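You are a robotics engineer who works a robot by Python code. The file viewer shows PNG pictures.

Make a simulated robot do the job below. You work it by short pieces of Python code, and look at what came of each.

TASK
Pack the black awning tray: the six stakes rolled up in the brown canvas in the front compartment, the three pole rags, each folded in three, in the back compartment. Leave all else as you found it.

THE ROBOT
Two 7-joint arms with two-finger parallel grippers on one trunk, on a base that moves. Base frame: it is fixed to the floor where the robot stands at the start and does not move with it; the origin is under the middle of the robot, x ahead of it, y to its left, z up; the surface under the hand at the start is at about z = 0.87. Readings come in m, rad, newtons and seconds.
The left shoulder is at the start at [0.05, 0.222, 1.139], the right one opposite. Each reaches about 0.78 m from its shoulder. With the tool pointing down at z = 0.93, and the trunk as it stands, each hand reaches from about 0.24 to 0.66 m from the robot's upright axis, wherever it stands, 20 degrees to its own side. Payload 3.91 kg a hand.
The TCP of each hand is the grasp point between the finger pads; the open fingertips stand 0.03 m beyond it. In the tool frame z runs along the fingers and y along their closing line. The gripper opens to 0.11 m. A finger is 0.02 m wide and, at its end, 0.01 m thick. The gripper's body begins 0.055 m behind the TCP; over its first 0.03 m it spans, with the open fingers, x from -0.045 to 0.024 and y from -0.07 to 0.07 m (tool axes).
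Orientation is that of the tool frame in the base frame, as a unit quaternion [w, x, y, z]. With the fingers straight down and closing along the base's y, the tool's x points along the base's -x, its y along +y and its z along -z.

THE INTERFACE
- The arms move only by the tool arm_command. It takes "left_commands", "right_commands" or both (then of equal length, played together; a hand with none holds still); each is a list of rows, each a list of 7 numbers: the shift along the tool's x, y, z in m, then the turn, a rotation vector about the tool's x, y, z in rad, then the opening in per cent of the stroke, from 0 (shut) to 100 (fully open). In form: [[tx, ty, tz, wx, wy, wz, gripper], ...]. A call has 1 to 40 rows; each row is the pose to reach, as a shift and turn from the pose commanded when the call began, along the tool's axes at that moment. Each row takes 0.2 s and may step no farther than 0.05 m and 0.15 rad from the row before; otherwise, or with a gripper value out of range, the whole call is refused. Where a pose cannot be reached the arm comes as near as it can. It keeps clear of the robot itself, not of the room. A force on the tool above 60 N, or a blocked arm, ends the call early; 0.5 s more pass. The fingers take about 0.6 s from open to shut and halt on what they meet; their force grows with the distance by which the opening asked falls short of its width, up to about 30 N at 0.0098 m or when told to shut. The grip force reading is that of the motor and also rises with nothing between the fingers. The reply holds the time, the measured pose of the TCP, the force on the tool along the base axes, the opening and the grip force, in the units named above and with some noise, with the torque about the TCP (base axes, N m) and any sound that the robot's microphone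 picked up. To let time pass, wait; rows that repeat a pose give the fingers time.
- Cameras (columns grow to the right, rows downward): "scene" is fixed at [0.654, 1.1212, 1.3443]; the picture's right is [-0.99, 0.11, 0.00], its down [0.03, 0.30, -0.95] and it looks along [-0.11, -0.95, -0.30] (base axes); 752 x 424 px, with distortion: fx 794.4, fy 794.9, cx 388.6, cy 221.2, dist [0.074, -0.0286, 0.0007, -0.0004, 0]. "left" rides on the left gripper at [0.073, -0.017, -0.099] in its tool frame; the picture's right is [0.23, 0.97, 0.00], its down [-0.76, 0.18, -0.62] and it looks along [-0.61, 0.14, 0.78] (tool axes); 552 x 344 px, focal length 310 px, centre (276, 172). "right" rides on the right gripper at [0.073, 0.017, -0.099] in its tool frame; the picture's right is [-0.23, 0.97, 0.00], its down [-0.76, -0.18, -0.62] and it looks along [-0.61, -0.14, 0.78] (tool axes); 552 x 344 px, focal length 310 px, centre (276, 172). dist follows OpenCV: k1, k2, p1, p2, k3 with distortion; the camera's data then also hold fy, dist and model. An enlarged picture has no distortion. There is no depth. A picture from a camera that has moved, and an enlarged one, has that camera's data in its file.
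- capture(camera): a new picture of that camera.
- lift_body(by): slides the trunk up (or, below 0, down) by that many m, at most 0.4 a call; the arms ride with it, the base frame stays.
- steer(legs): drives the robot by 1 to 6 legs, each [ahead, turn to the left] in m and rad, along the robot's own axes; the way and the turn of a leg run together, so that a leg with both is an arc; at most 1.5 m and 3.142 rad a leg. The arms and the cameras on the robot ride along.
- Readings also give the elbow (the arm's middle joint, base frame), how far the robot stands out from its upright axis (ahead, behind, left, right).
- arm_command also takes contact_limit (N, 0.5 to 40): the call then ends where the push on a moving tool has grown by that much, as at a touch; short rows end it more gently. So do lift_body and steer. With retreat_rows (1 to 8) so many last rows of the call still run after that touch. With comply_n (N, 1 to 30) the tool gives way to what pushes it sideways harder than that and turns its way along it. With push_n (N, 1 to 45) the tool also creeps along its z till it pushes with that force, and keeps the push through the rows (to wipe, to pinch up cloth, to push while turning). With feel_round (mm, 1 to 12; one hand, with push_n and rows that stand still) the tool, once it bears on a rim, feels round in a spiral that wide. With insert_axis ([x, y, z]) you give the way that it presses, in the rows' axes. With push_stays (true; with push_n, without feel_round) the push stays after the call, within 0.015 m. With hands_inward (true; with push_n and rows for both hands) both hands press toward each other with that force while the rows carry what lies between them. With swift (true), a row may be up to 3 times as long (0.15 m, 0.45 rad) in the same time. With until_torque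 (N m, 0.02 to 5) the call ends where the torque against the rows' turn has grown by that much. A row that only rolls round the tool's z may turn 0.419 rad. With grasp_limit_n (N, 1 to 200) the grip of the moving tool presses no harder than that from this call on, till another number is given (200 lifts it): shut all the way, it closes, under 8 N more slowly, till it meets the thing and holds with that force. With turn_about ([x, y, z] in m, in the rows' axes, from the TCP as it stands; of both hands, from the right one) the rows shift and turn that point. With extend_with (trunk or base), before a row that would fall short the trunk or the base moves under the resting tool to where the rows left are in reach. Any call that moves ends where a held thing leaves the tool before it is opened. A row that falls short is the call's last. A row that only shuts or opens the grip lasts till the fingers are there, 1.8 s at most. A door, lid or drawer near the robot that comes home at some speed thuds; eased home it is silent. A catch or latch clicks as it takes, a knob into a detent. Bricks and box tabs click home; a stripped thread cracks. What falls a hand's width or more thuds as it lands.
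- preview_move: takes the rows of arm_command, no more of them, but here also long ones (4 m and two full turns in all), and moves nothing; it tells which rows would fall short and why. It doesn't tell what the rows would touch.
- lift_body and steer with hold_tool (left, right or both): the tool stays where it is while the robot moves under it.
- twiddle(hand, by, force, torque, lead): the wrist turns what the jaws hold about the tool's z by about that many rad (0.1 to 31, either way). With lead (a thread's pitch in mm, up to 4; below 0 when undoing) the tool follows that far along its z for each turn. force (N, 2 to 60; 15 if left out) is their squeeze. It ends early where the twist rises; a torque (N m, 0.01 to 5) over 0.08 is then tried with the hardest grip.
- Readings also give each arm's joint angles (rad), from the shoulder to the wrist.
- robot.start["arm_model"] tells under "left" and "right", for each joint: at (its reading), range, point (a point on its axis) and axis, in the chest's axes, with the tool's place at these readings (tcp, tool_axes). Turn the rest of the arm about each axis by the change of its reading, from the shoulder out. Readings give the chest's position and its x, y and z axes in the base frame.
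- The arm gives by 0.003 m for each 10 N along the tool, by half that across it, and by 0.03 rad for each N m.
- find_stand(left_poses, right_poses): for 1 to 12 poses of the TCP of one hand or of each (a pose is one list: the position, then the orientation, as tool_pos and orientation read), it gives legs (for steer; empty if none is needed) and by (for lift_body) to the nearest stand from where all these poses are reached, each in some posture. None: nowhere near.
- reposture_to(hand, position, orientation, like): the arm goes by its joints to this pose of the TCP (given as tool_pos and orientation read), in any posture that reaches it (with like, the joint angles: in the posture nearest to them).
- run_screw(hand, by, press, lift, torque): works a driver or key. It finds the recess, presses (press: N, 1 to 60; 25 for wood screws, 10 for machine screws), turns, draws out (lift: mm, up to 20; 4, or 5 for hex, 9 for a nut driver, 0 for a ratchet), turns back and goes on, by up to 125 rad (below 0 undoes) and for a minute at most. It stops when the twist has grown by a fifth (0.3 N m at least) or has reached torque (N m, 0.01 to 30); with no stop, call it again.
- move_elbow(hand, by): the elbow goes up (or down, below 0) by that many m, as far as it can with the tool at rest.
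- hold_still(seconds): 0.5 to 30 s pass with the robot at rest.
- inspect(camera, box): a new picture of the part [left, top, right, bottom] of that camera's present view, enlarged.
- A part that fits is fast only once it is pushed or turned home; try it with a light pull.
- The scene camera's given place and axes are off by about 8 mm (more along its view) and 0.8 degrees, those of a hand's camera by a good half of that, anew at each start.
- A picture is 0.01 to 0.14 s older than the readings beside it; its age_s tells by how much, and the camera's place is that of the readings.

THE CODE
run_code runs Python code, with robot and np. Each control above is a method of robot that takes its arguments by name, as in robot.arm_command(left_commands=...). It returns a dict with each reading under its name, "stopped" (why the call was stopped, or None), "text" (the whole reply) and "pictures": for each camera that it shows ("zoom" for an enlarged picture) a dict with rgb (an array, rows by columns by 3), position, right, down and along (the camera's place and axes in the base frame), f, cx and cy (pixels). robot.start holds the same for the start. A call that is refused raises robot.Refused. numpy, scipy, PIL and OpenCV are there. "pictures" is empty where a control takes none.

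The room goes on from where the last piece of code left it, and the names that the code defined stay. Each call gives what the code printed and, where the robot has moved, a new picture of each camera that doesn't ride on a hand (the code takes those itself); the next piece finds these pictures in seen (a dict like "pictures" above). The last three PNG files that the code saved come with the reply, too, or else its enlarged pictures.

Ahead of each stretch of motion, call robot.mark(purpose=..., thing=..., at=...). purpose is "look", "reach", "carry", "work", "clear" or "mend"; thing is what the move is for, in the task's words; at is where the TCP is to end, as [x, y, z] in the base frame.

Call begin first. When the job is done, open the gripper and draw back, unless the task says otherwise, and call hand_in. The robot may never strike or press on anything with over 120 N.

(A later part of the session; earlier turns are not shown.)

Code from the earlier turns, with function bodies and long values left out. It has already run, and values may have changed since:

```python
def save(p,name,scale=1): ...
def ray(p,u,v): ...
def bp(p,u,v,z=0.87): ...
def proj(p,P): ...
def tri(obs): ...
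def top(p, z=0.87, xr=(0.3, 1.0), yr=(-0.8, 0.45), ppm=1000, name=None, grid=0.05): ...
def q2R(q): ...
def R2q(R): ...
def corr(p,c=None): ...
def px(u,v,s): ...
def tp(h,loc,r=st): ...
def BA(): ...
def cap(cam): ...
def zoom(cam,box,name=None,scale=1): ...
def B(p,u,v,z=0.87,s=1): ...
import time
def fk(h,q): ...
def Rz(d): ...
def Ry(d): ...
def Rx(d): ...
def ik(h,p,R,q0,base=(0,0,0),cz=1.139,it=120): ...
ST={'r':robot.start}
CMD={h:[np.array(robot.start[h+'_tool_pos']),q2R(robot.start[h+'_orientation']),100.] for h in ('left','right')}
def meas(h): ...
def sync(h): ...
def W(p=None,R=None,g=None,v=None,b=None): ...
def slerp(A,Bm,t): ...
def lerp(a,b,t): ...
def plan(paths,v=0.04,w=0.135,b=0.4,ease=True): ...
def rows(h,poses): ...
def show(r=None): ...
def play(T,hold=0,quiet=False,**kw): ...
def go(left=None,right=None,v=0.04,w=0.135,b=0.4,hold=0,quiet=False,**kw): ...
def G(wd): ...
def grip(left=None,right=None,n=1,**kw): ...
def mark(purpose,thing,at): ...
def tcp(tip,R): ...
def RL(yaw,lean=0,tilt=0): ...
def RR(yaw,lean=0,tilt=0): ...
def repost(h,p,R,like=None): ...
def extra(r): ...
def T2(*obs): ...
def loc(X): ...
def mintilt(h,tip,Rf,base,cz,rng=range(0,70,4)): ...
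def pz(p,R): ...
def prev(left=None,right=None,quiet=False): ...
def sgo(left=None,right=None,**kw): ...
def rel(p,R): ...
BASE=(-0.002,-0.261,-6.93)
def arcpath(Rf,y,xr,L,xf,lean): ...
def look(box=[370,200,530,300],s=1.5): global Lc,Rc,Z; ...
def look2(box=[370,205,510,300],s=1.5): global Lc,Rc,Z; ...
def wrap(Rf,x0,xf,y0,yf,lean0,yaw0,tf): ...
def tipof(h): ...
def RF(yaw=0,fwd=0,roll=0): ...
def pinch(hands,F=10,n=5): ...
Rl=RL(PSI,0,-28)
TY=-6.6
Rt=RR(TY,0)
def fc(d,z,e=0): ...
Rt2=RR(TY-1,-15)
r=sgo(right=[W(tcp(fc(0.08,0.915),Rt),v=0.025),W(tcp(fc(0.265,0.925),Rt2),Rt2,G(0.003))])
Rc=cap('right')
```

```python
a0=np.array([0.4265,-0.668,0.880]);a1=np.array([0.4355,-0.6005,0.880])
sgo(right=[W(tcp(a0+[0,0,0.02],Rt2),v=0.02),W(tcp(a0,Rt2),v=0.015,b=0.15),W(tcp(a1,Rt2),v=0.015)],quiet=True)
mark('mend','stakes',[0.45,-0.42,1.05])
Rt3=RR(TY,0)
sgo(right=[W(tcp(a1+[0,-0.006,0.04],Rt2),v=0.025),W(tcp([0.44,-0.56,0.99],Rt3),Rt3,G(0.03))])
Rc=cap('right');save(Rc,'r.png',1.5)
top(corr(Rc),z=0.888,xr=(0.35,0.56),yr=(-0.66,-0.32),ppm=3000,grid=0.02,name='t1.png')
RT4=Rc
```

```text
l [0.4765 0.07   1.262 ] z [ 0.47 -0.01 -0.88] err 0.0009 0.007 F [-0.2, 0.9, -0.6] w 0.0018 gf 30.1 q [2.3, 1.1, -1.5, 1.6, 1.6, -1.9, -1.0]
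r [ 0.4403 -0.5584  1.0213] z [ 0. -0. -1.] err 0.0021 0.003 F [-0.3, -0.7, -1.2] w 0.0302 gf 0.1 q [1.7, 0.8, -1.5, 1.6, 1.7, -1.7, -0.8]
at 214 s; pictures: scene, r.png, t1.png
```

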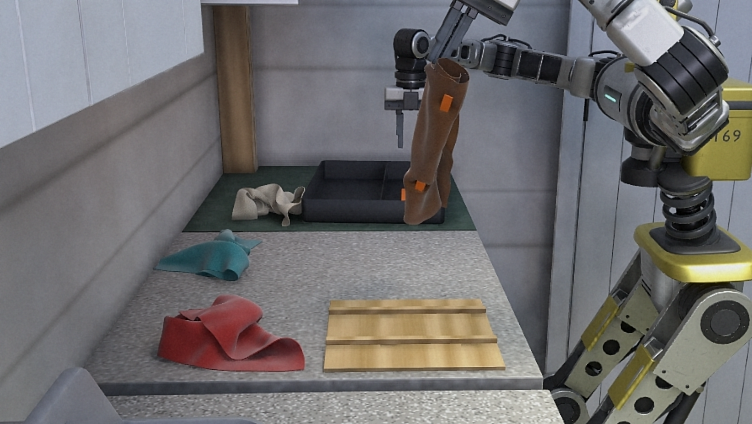

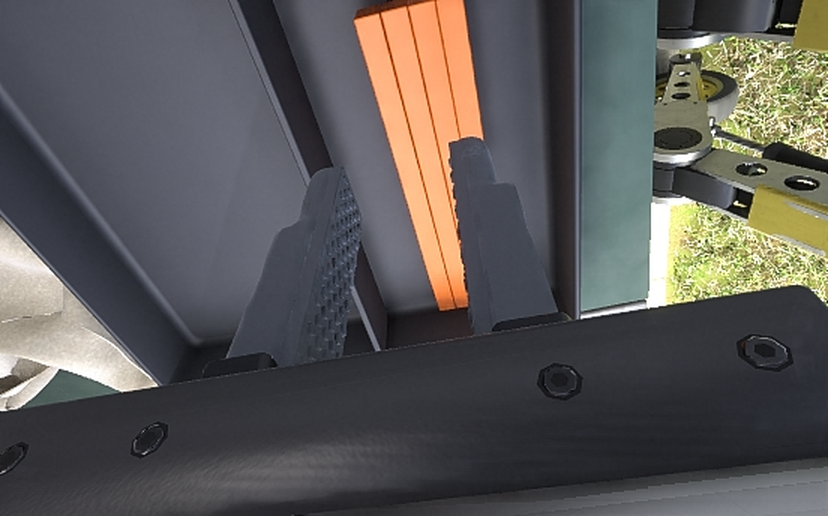

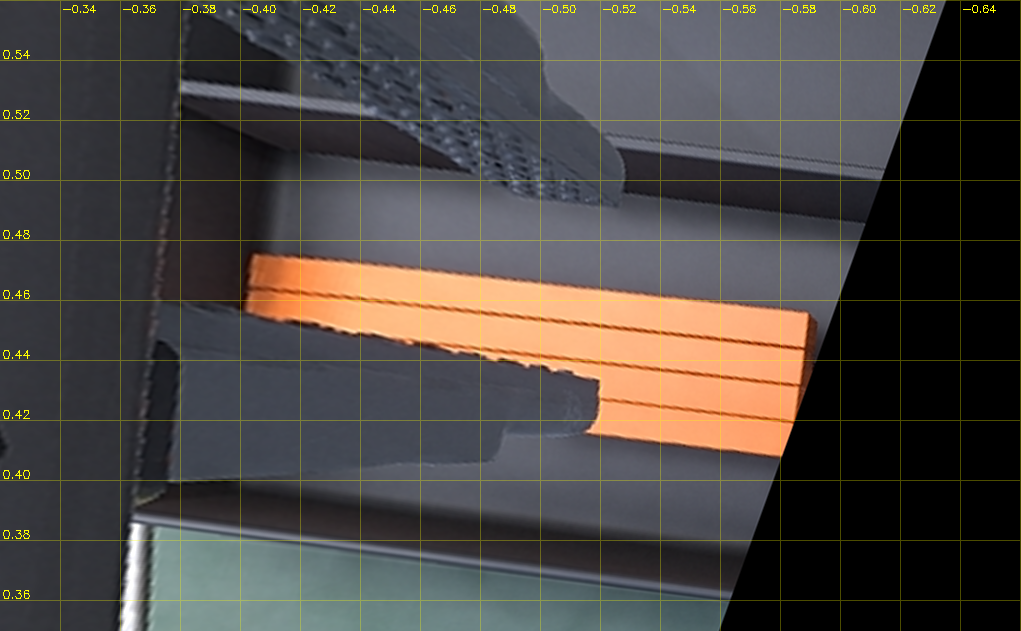

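```python
sync('right');sync('left')
Rl2=RF(-15,30,35)
Rh=RF(20,80,0)
print(Rh)
wl=[W(tcp([0.52,-0.05,1.24],slerp(Rl,Rl2,0.5)),slerp(Rl,Rl2,0.5),v=0.02),W(tcp([0.555,-0.17,1.24],Rl2),Rl2,v=0.02)]
wr=[W([0.44,-0.42,1.04],slerp(Rt3,Rh,0.5)),W(tcp([0.45,-0.25,1.02],Rh),Rh,G(0.03))]
print(prev(wl,wr))
for h,w_,q0 in (('left',wl,ST['r']['left_joint angles']),('right',wr,ST['r']['right_joint angles'])):
    q=np.array(q0)
    for x in w_:
        q,e,el=ik(h,x['p'],x['R'],q,BASE);print(h,np.round(q,2),round(e,4),np.round(el,2))
```

```text
[[-0.16317591 -0.34202014  0.92541658]
 [-0.05939117  0.93969262  0.33682409]
 [-0.98480775  0.         -0.17364818]]
every row is in reach
True
left [ 2.27  0.86 -1.55  1.5   1.72 -1.76  0.16] 0.0 [0.26 0.14 1.27]
left [ 2.23  0.56 -1.59  1.34  1.72 -1.6   1.28] 0.0 [0.3  0.07 1.3 ]
right [ 1.54  0.93 -1.38  2.11  1.34 -1.06  0.14] 0.0001 [ 0.19 -0.74  1.14]
right [ 1.05  0.37 -1.45  2.24 -0.2  -1.37  1.29] 0.0 [ 0.26 -0.61  1.  ]
at 214 s; pictures: scene
```

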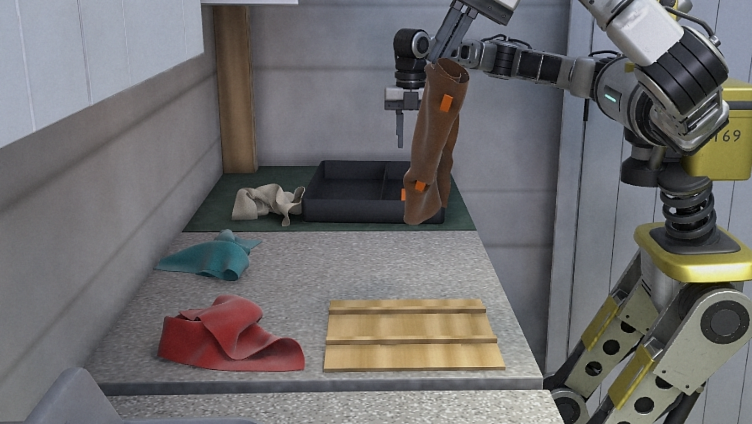

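```python
Rl2=RF(-15,35,35)
wl=[W(tcp([0.52,-0.05,1.26],slerp(Rl,Rl2,0.5)),slerp(Rl,Rl2,0.5),v=0.02),W(tcp([0.555,-0.17,1.275],Rl2),Rl2,v=0.02)]
wr=[W([0.44,-0.42,1.05],slerp(Rt3,Rh,0.5)),W(tcp([0.455,-0.24,1.055],Rh),Rh,G(0.03))]
mark('mend','stakes',wr[-1]['p'])
sgo(wl,wr,w=0.1)
time.sleep(3)
Rc=cap('right');save(Rc,'r.png',2);Z=zoom('scene',[300,10,500,200],'z1.png',2)
```

```text
l [ 0.5385 -0.1656  1.2998] z [ 0.55 -0.15 -0.82] err 0.0003 0.004 F [-1.0, 2.3, -0.6] w 0.002 gf 30.5 q [2.3, 0.5, -1.6, 1.3, 1.7, -1.6, 1.3]
r [ 0.4268 -0.25    1.0592] z [ 0.92  0.34 -0.17] err 0.0011 0.002 F [2.3, -2.6, 2.1] w 0.0302 gf 0.1 q [1.2, 0.3, -1.4, 2.2, -0.1, -1.4, 1.3]
at 220 s; pictures: scene, r.png, z1.png
```

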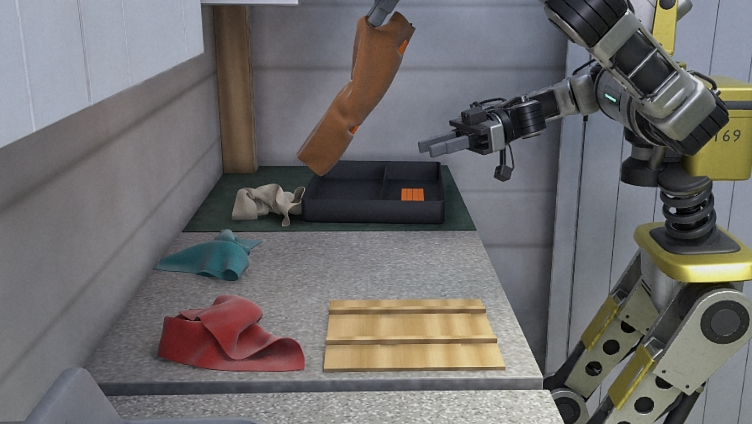

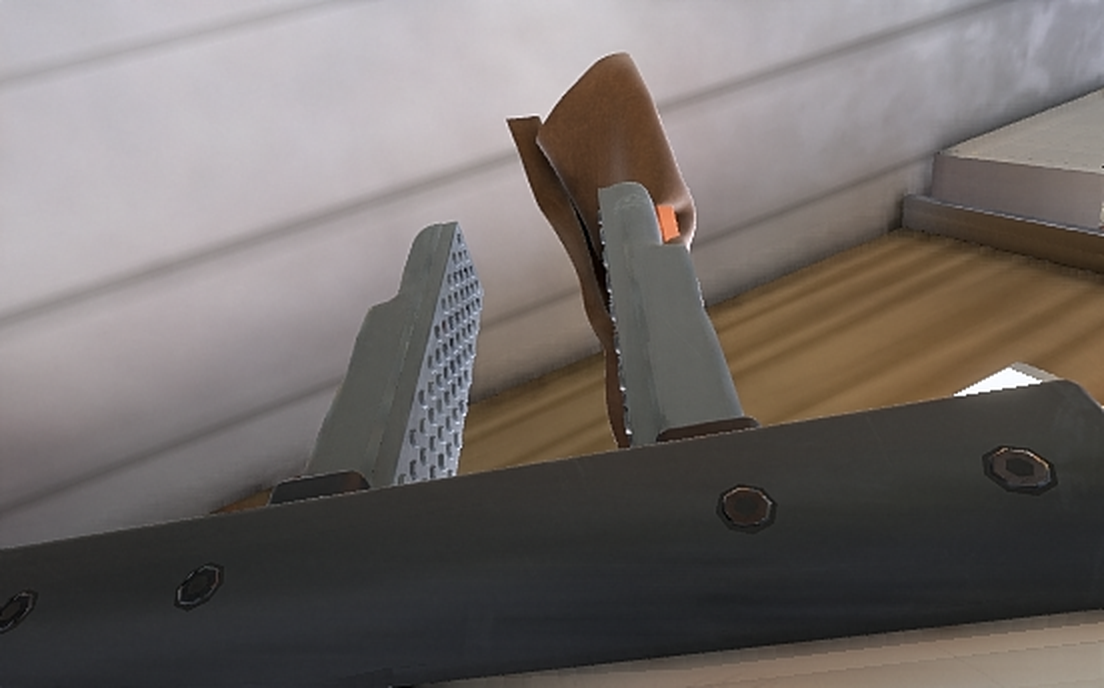

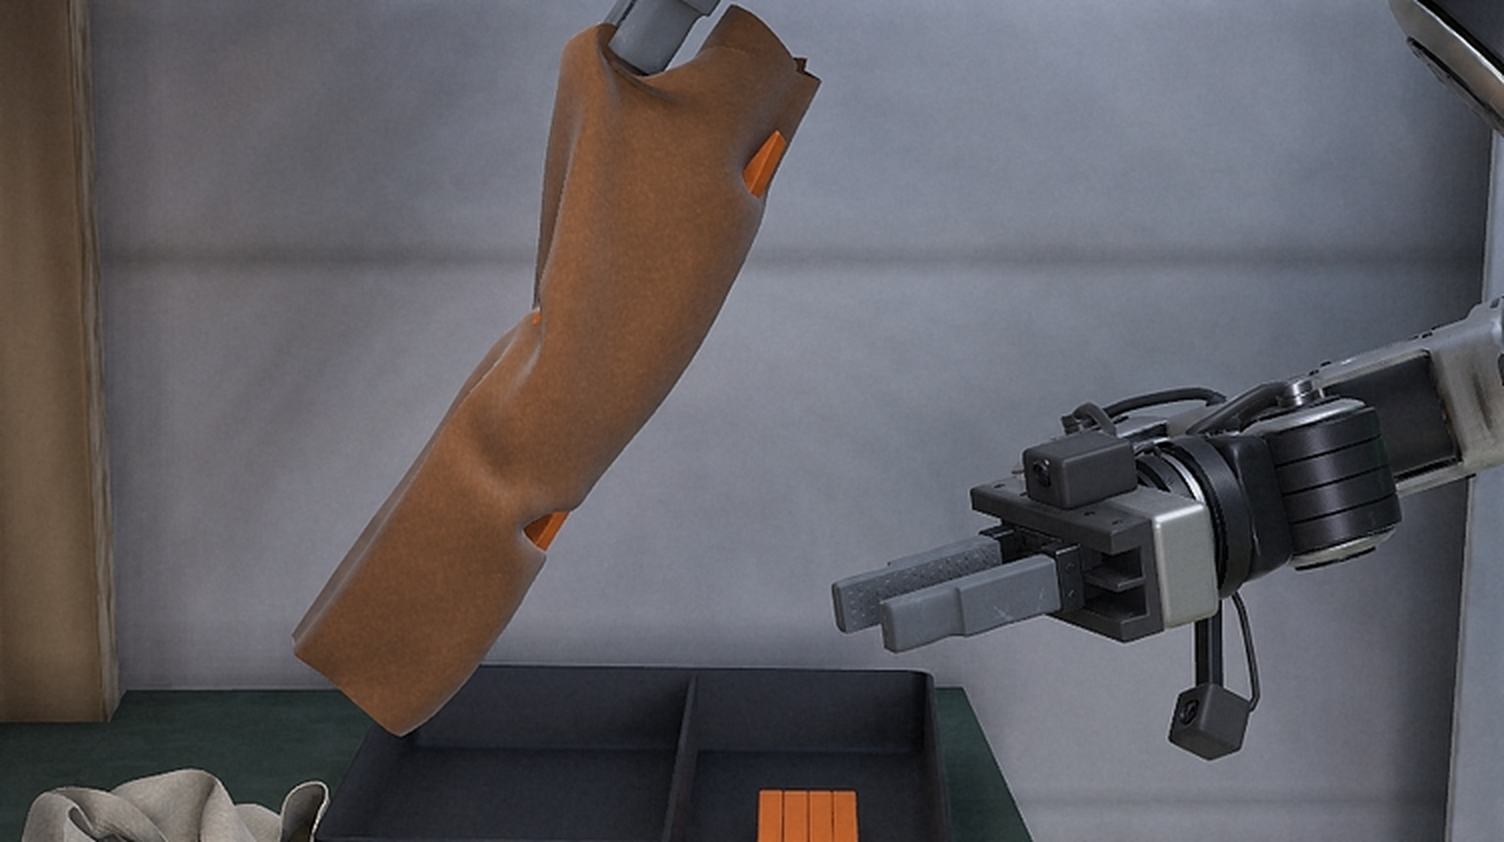

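```python
time.sleep(3)
Z=zoom('scene',[295,75,420,185],'z1.png',2)
Zr=zoom('right',[240,10,400,150],'r.png',2)
Lc=cap('left');save(Lc,'l.png',1.5)
```

```text
at 220 s; pictures: z1.png, r.png, l.png
```

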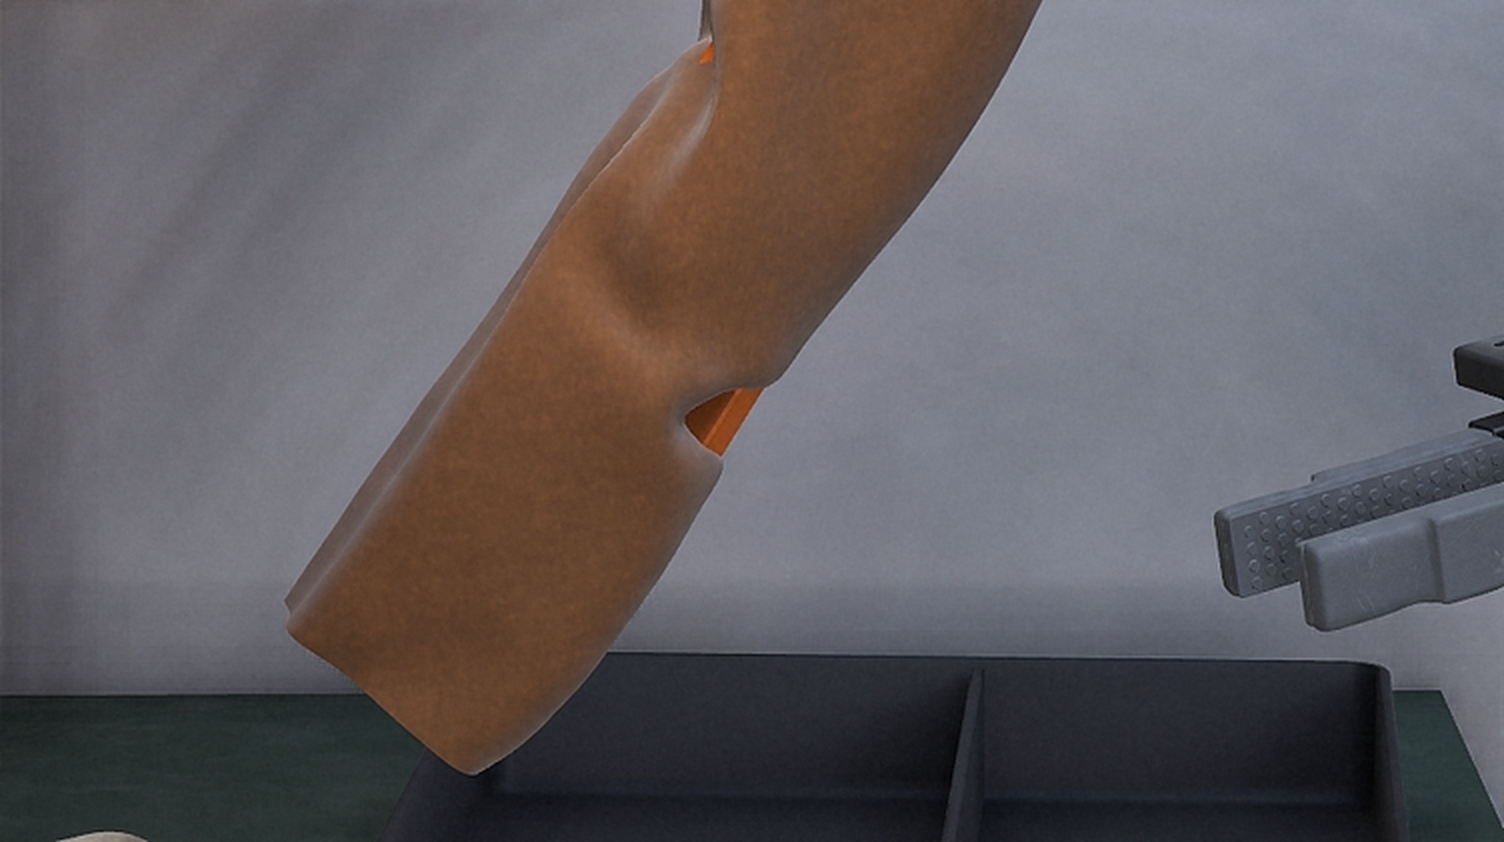

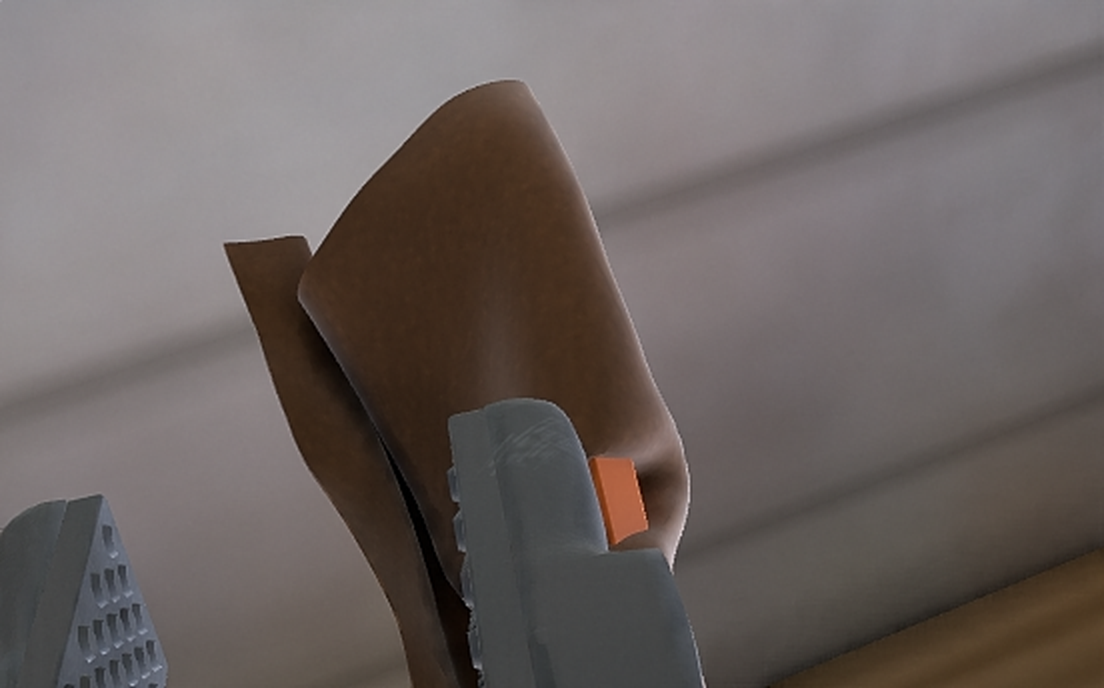

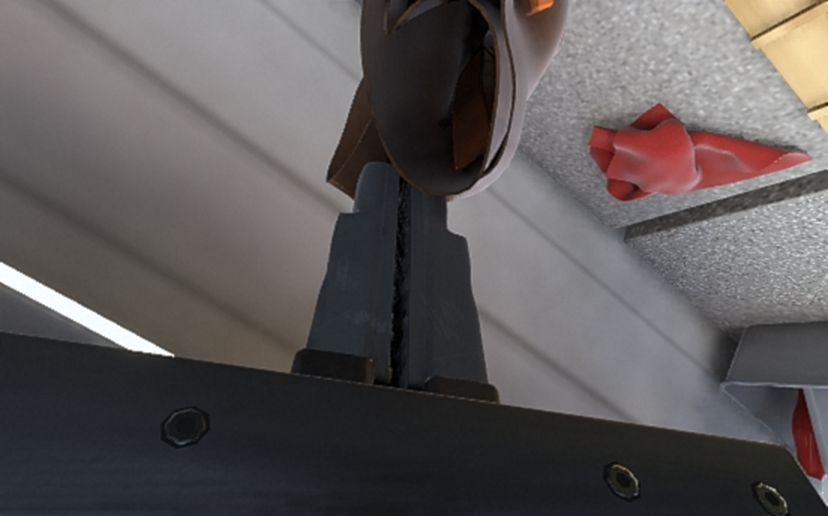

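```python
def line3(p1,a1,b1,s1,p2,a2,b2,s2):
    c1,c2=corr(p1),corr(p2)
    n2=np.cross(ray(c2,*px(*a2,s2)),ray(c2,*px(*b2,s2)));out=[]
    for uv in (a1,b1):
        d=ray(c1,*px(*uv,s1));t=((c2['position']-c1['position'])@n2)/(d@n2);out.append(c1['position']+t*d)
    return np.round(out,4)
e1=line3(Z,(722,455),(763,390),2,Zr,(597,457),(615,540),2);e2=line3(Z,(705,445),(740,392),2,Zr,(634,459),(647,528),2)
print(e1,e2)
Zt=zoom('scene',[360,15,440,70],'z1.png',1.5)
Zl=zoom('left',[280,0,400,75],'l.png',1.5)
```

```text
[[ 0.5842 -0.1524  1.0962]
 [ 0.5753 -0.1553  1.1094]] [[ 0.5883 -0.1431  1.1002]
 [ 0.5807 -0.146   1.1108]]
at 220 s; pictures: z1.png, l.png
```

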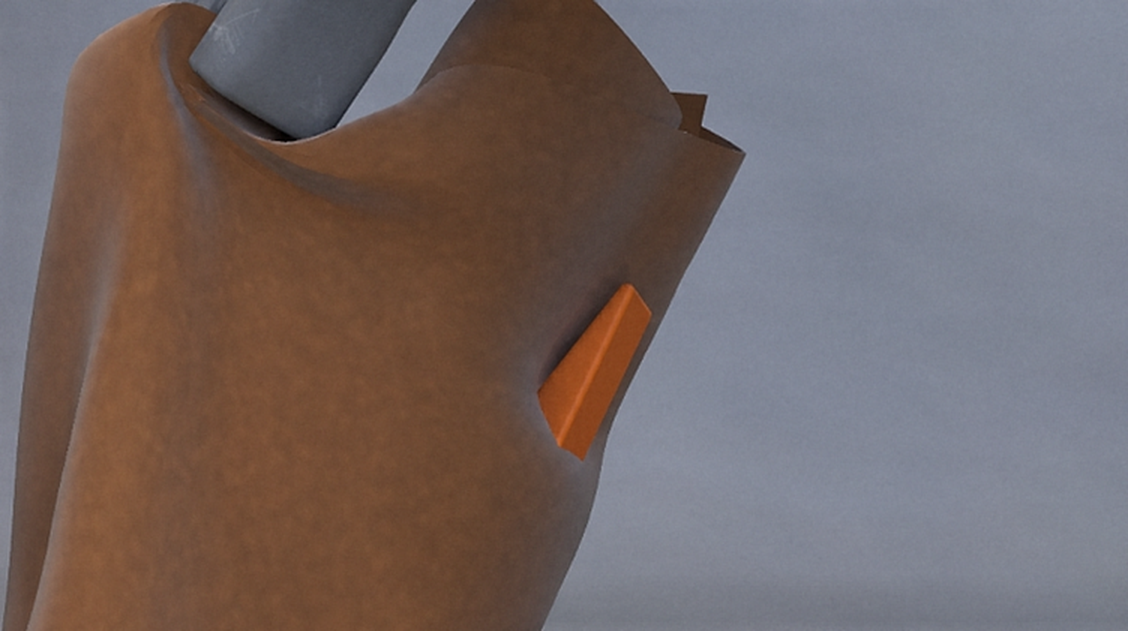

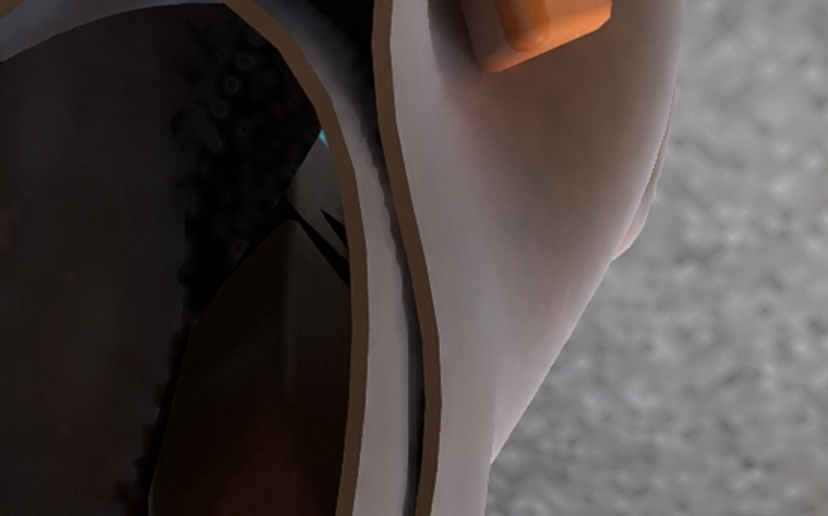

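```python
tp_,res=T2((Zt,628,285,1.5),(Zl,525,45,1.5));print(tp_,res)
d=e2.mean(0)-tp_;d/=np.linalg.norm(d)
w=e2.mean(0)-e1.mean(0);w-=d*(w@d);print('width',np.linalg.norm(w));w/=np.linalg.norm(w)
n=np.cross(d,w);n*=-np.sign(n[0]);print(d,w,n,np.linalg.norm(e2.mean(0)-tp_))
def Rfrom(z,y):
    z=np.array(z,float);z/=np.linalg.norm(z);y=np.array(y,float);y=y-z*(y@z);y/=np.linalg.norm(y);return np.stack([np.cross(y,z),y,z],1)
zt=-n*np.cos(np.radians(38))+d*np.sin(np.radians(38));Rw=Rfrom(zt,w);print(np.round(Rw,2))
Wc=(e1.mean(0)+e2.mean(0))/2
pg=Wc-0.0085*n-Rw@np.array([-0.01,0,0.03]);print(Wc,pg)
q,e,el=ik('right',pg,Rw,ST['r']['right_joint angles'],BASE);print(np.round(q,2),e,el)
prev(right=[W(pg+0.03*n,Rw),W(pg),W(pg+0.1*d)])
```

```text
[ 0.5011 -0.1729  1.2448] [0.003 0.003]
width 0.01064798691522585
[ 0.50602388  0.17201171 -0.84519336] [0.36429242 0.84559798 0.39019879] [-0.78181255  0.50534744 -0.3652302 ] 0.16481435768767216
[[-0.08  0.36  0.93]
 [ 0.45  0.85 -0.29]
 [-0.89  0.39 -0.23]]
[ 0.582125 -0.1492    1.10415 ] [ 0.56011613 -0.14025921  1.10532209]
[ 1.65 -0.37 -1.62  1.13  0.33 -1.61  2.05] 0.02316961622467561 [ 0.30418819 -0.39451549  1.13738269]
right hand would fall short: row 1, 2, 3 (row 1: joint 2 at its end (1 is at the shoulder); short by 0.019 m and 0.087 rad; no clear posture reaches the last pose from here; it does with the tool turned by [0.175, 0.14, 0.471] rad about the base axes; with extend_with the robot looks for a place from which the rows are in reach)
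at 220 s; pictures: scene
```

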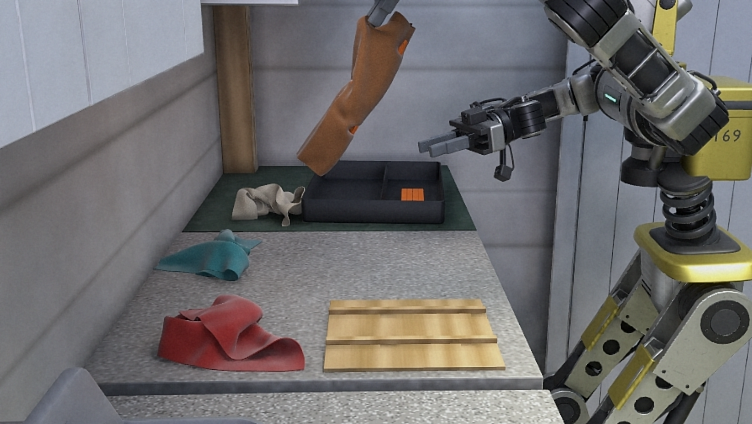

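```python
g0=tipof('left');g1=g0+np.array([0.0,-0.05,0.0]);Q=Rz(35)
def mv(X): return g1+Q@(X-g0)
Rl3=Q@CMD['left'][1];n1,d1,w1=Q@n,Q@d,Q@w;Rw1=Q@Rw;pg1=mv(pg)
wl=[W(tcp(g1,Rl3),Rl3,v=0.02)];wr=[W(pg1+0.045*n1-0.015*Rw1[:,2],Rw1,G(0.024),v=0.02)]
print(pg1,n1,d1)
mark('mend','stakes',pg1)
sgo(wl,wr,w=0.07)
time.sleep(3)
Z=zoom('scene',[300,75,425,185],'z1.png',2)
Zr=zoom('right',[180,30,360,170],'r.png',2)
```

```text
[ 0.54213227 -0.19270328  1.10532209] [-0.93027873 -0.03447287 -0.3652302 ] [ 0.31584863  0.43114712 -0.84519336]
l [ 0.5378 -0.2257  1.3   ] z [ 0.54  0.19 -0.82] err 0.0011 0.006 F [-2.1, 3.2, -2.9] w 0.002 gf 30.1 q [2.3, 0.2, -1.7, 1.0, 1.6, -1.8, 1.8]
r [ 0.4857 -0.1981  1.0914] z [ 0.93  0.29 -0.23] err 0.0013 0.004 F [-0.5, -3.0, 0.3] w 0.0243 gf 0.0 q [1.2, 0.1, -1.2, 1.9, 0.0, -1.4, 1.5]
at 223 s; pictures: scene, z1.png, r.png
```

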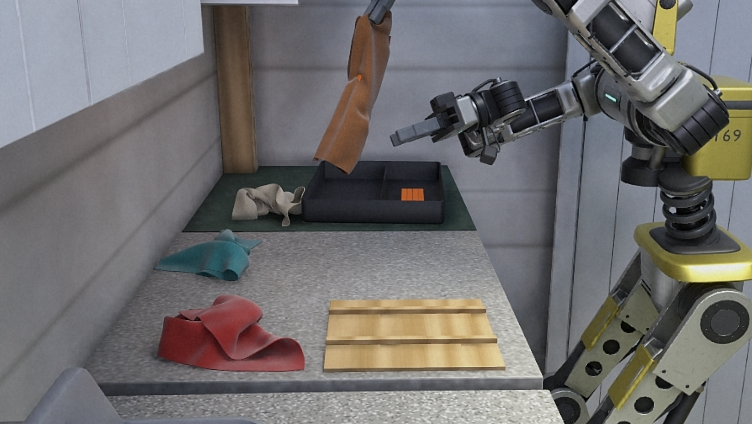

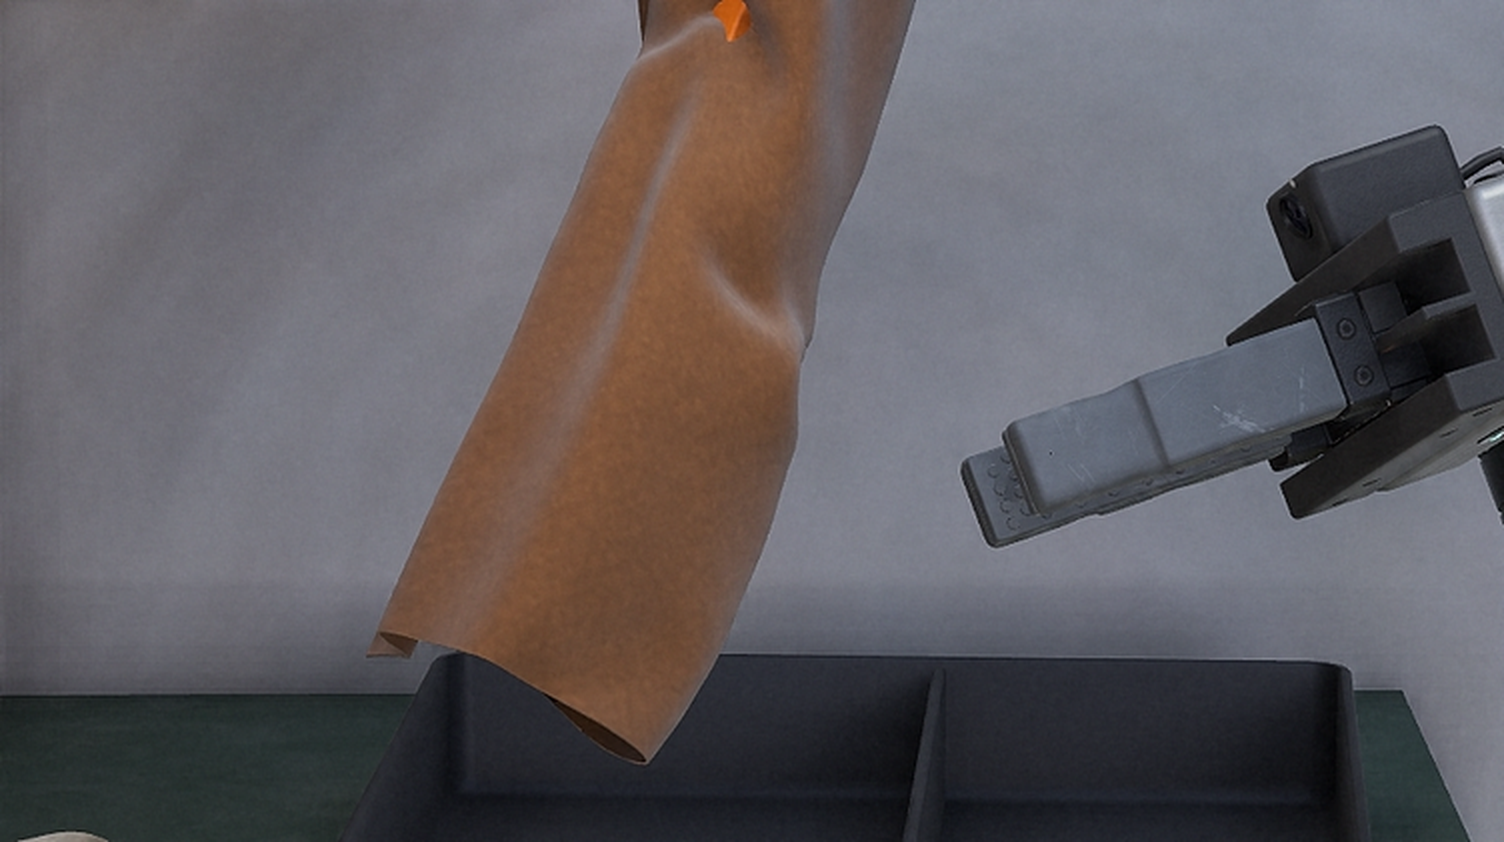

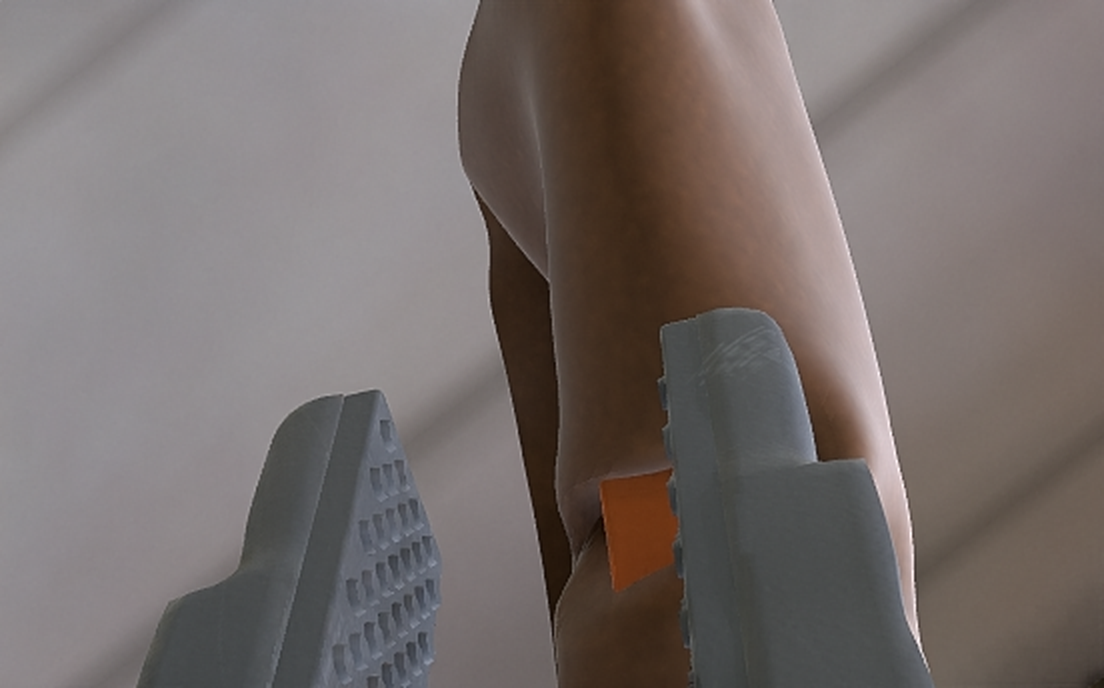

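```python
Rc=cap('right'); Lc=cap('left'); S=cap('scene')
save(Rc,'r.png',2); save(Lc,'l.png',2); save(S,'s.png',2)
print(CMD)
```

```text
{'left': [array([ 0.53883043, -0.22588524,  1.29957456]), array([[-0.43436852, -0.72167761,  0.53898554],
       [-0.76848451,  0.60905423,  0.19617469],
       [-0.46984631, -0.32898993, -0.81915204]]), np.float64(0.0)], 'right': [array([ 0.48635684, -0.19864364,  1.09237495]), array([[-0.32384466, -0.18660419,  0.92752548],
       [ 0.31852495,  0.90162286,  0.29260566],
       [-0.89087962,  0.39019879, -0.23254766]]), np.float64(21.81818181818182)]}
at 223 s; pictures: r.png, l.png, s.png
```

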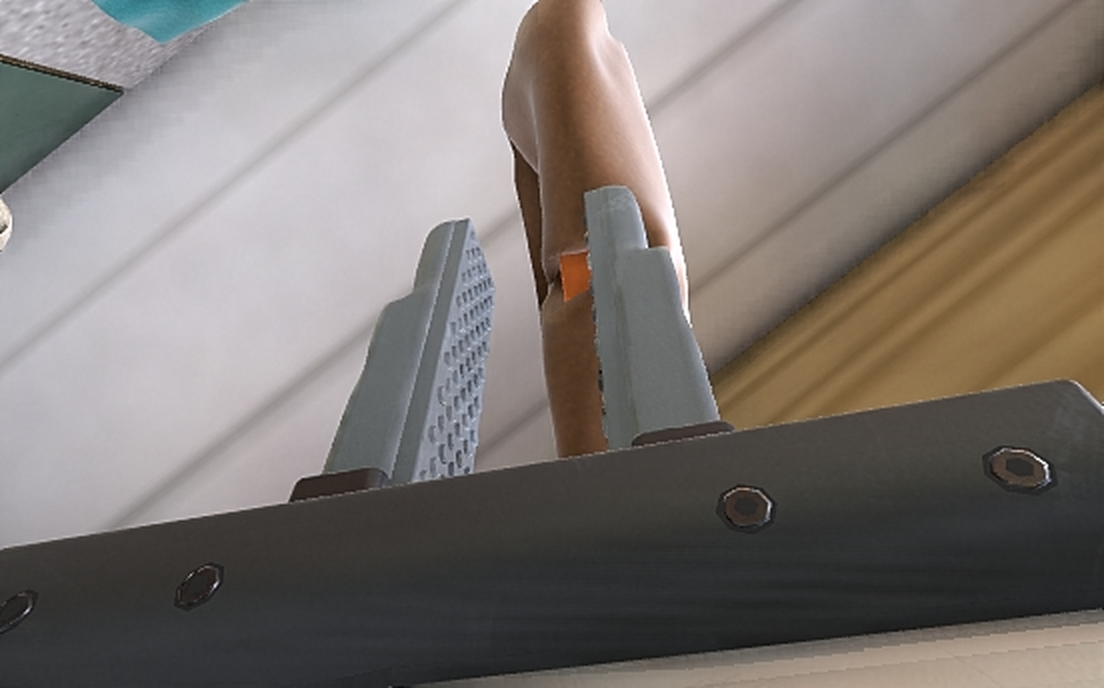

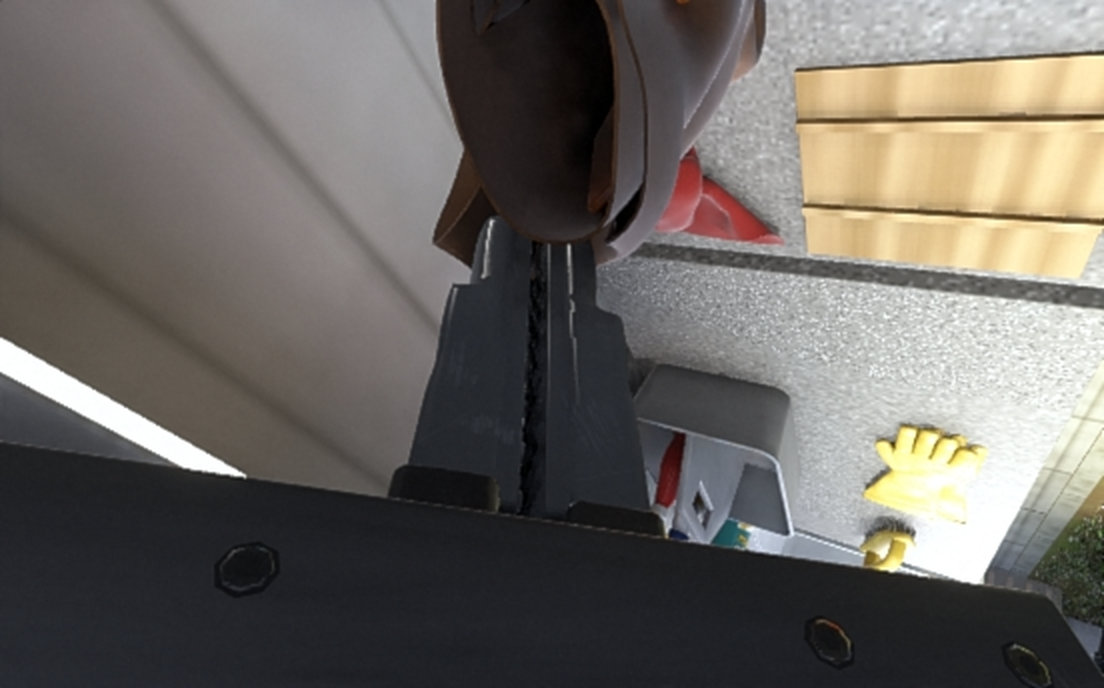

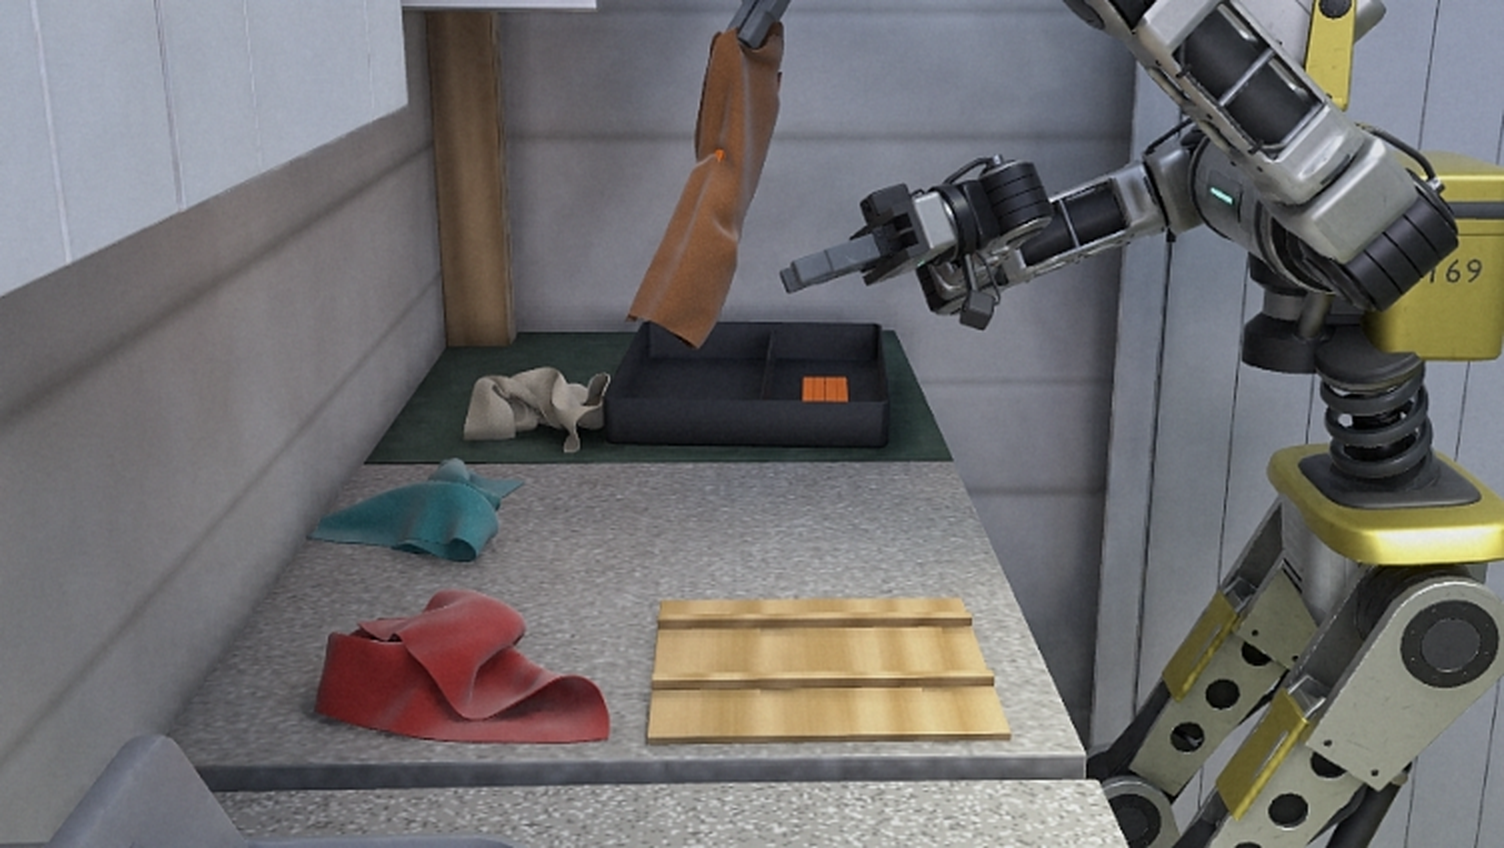

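```python
print('pg1',pg1,'n1',n1,'d1',d1,'w1',w1)
print(np.round(Rw1,3))
Zr=zoom('right',[240,80,360,200],'zr.png',2)
Z=zoom('scene',[290,50,410,190],'z1.png',2)
print(Zr['rgb'].shape,Z['rgb'].shape)
cr=corr(Zr); cz=corr(Z)
tipg=pg1+0.03*Rw1[:,2]
print('tip pred',tipg, proj(cr,tipg)*2, proj(cz,tipg)*2)
```

```text
pg1 [ 0.54213227 -0.19270328  1.10532209] n1 [-0.93027873 -0.03447287 -0.3652302 ] d1 [ 0.31584863  0.43114712 -0.84519336] w1 [-0.18660419  0.90162286  0.39019879]
[[-0.324 -0.187  0.928]
 [ 0.319  0.902  0.293]
 [-0.891  0.39  -0.233]]
(344, 552, 3) (421, 752, 3)
tip pred [ 0.56995803 -0.18392511  1.09834566] [442.15123008 238.50773097] [818.27905013 476.08466676]
at 223 s; pictures: zr.png, z1.png
```

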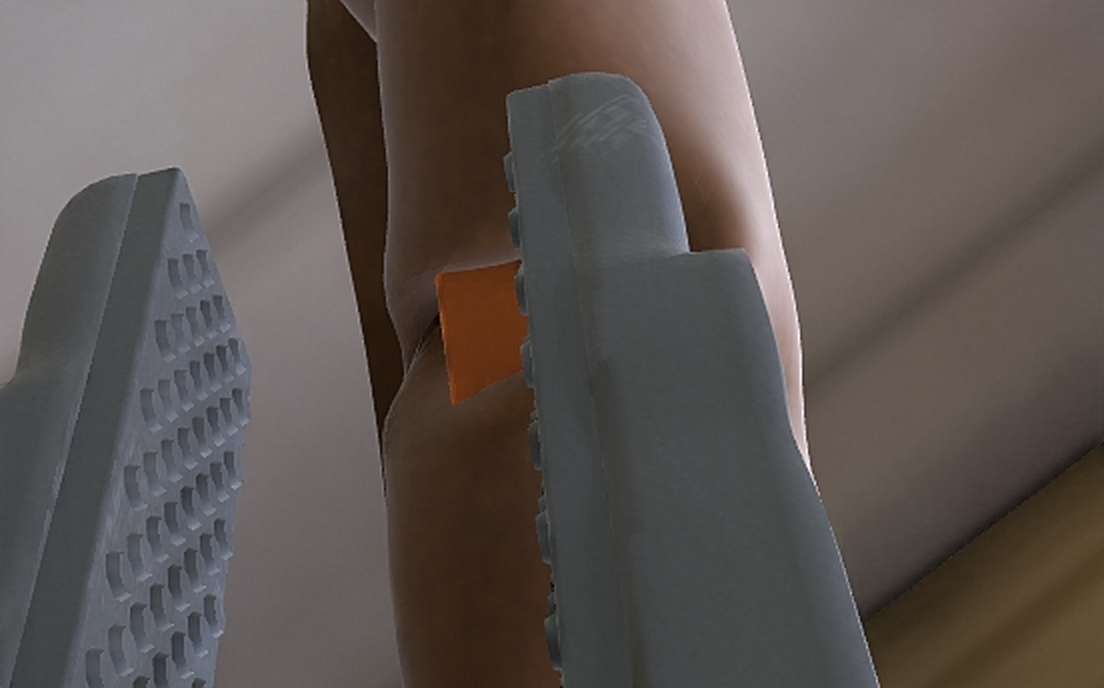

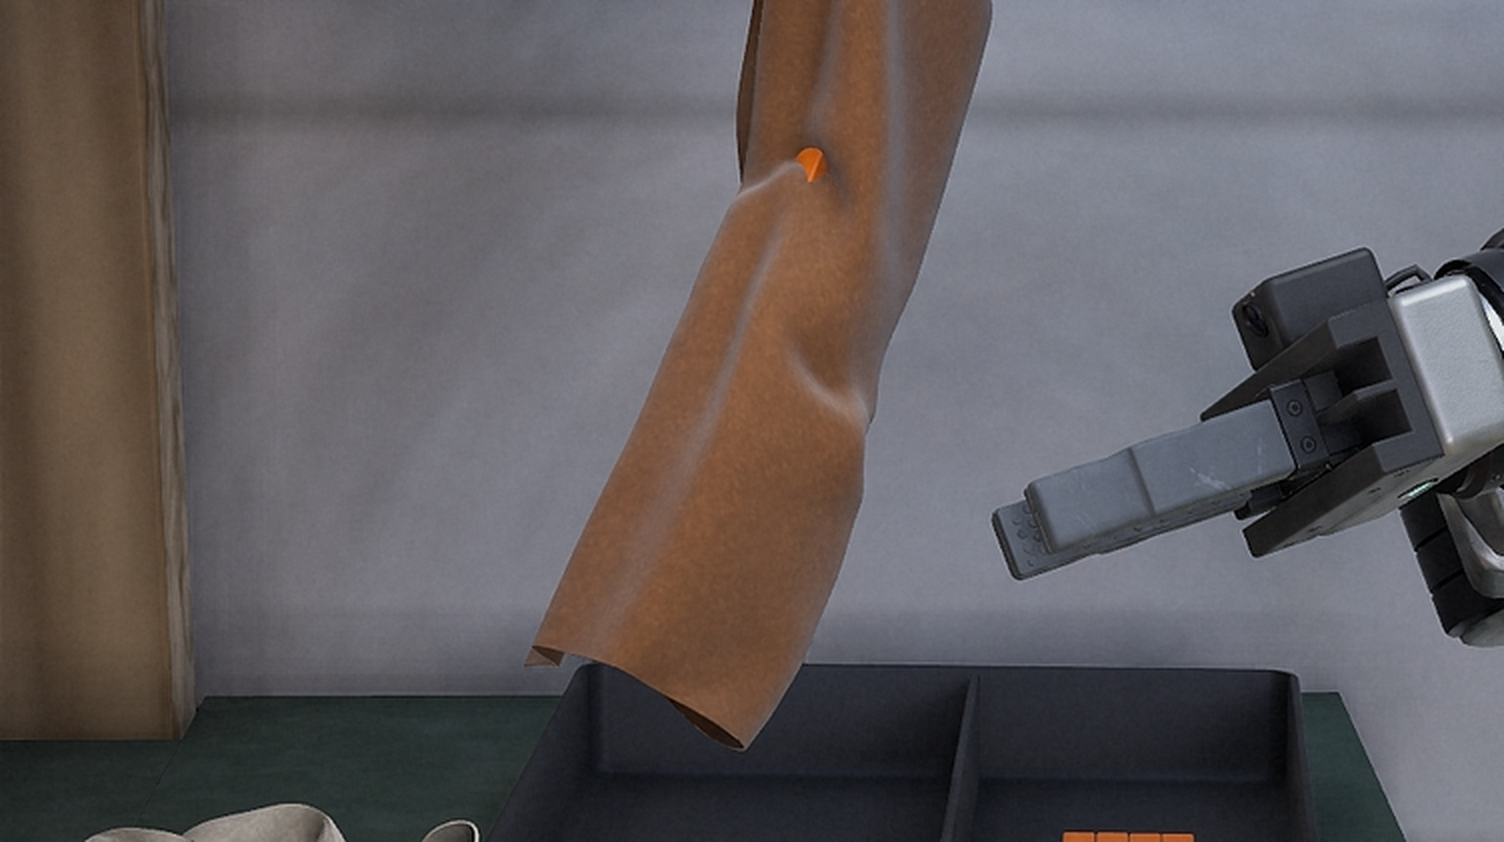

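```python
print(T2((Zr,447,337,2),(Z,868,420,2)))
cr=corr(Zr)
a=ray(cr,*px(439,274,2)); b=ray(cr,*px(454,404,2))
for t in np.arange(0.16,0.23,0.01):
    P=cr['position']+t*(a+b)/np.linalg.norm(a+b)
    print(round(t,3),np.round(P,4),np.round(proj(cz,P)*2), 'tool',np.round(Rw1.T@(P-meas('right')[0]),4))
# line direction check
pp=np.array([0.561,-0.19,1.11])
print(proj(cr,[pp-0.01*d1,pp+0.01*d1])*2)
print(ST['r']['text'])
```

```text
(array([ 0.5568, -0.1904,  1.1086]), array([0.0041, 0.0041]))
0.16 [ 0.53   -0.1894  1.0983] [961. 471.] tool [-0.0177  0.0023  0.0421]
0.17 [ 0.5397 -0.1896  1.1006] [926. 463.] tool [-0.023   0.0012  0.0505]
0.18 [ 0.5495 -0.1898  1.1029] [891. 455.] tool [-0.0282  0.0001  0.0589]
0.19 [ 0.5592 -0.1899  1.1052] [856. 447.] tool [-0.0335 -0.001   0.0674]
0.2 [ 0.5689 -0.1901  1.1075] [820. 439.] tool [-0.0388 -0.002   0.0758]
0.21 [ 0.5787 -0.1903  1.1098] [785. 431.] tool [-0.044  -0.0031  0.0842]
0.22 [ 0.5884 -0.1905  1.1121] [749. 423.] tool [-0.0493 -0.0042  0.0926]
0.23 [ 0.5981 -0.1906  1.1144] [714. 415.] tool [-0.0546 -0.0053  0.1011]
[[485.63300739 461.67642683]
 [452.57013468 279.80351443]]
time_s: 222.6
left_tool_pos: [0.5378, -0.2257, 1.3]
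left_orientation: [0.299, -0.441, 0.845, -0.042]
left_wrist_force: [-2.1, 3.2, -2.9]
left_moment: [-0.52, -0.03, -0.29]
left_gripper_width: 0.002
left_finger_force: 30.1
left_joint angles: [2.334, 0.175, -1.702, 1.045, 1.618, -1.784, 1.847]
left_elbow: [0.294, -0.039, 1.34]
right_tool_pos: [0.4857, -0.1981, 1.0914]
right_orientation: [0.58, 0.044, 0.784, 0.217]
right_wrist_force: [-0.5, -3.0, 0.3]
right_moment: [0.03, 0.01, 0.31]
right_gripper_width: 0.0243
right_finger_force: 0.0
right_joint angles: [1.162, 0.063, -1.223, 1.916, 0.024, -1.421, 1.51]
right_elbow: [0.297, -0.52, 1.024]
left joints allow a turn about the tool's z of: [4.712, -1.047]
right joints allow a turn about the tool's z of: [2.094, -4.014]
trunk travel left (down, up): [-0.379, 0.104]
robot x, y, heading: [-0.0021, -0.261, -0.12]
stands out: [0.56, 0.29, 0.32, 0.29]
chest position: [-0.0007, -0.2597, 1.1369]
chest axes: [[0.9929, -0.119, 0.0004], [0.119, 0.9929, -0.0003], [-0.0003, 0.0003, 1.0]]
at 223 s; pictures: none, as the robot has not moved
```

```python
Zr0=Zr; Z0=Z
pm,Rm=meas('right')
pgA=CMD['right'][0]+Rw1@np.array([-0.0286,0.0053,0.040])
mark('mend','stake caught in the canvas',pgA)
sgo(right=[W(pgA-0.025*Rw1[:,2],Rw1,G(0.024))],v=0.02)
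Zr=zoom('right',[230,70,322,128],'zr.png',2)
Z=zoom('scene',[310,70,410,170],'z1.png',2)
Rc=cap('right');save(Rc,'r.png',2)
```

```text
l [ 0.5378 -0.226   1.3002] z [ 0.54  0.19 -0.82] err 0.0012 0.006 F [-3.4, 4.0, -3.1] w 0.002 gf 29.1 q [2.3, 0.2, -1.7, 1.0, 1.6, -1.8, 1.8]
r [ 0.5078 -0.1976  1.1158] z [ 0.93  0.29 -0.23] err 0.0014 0.002 F [0.0, -2.6, 0.3] w 0.0243 gf 0.0 q [1.2, 0.0, -1.2, 1.8, 0.1, -1.4, 1.5]
at 224 s; pictures: scene, zr.png, z1.png, r.png
```

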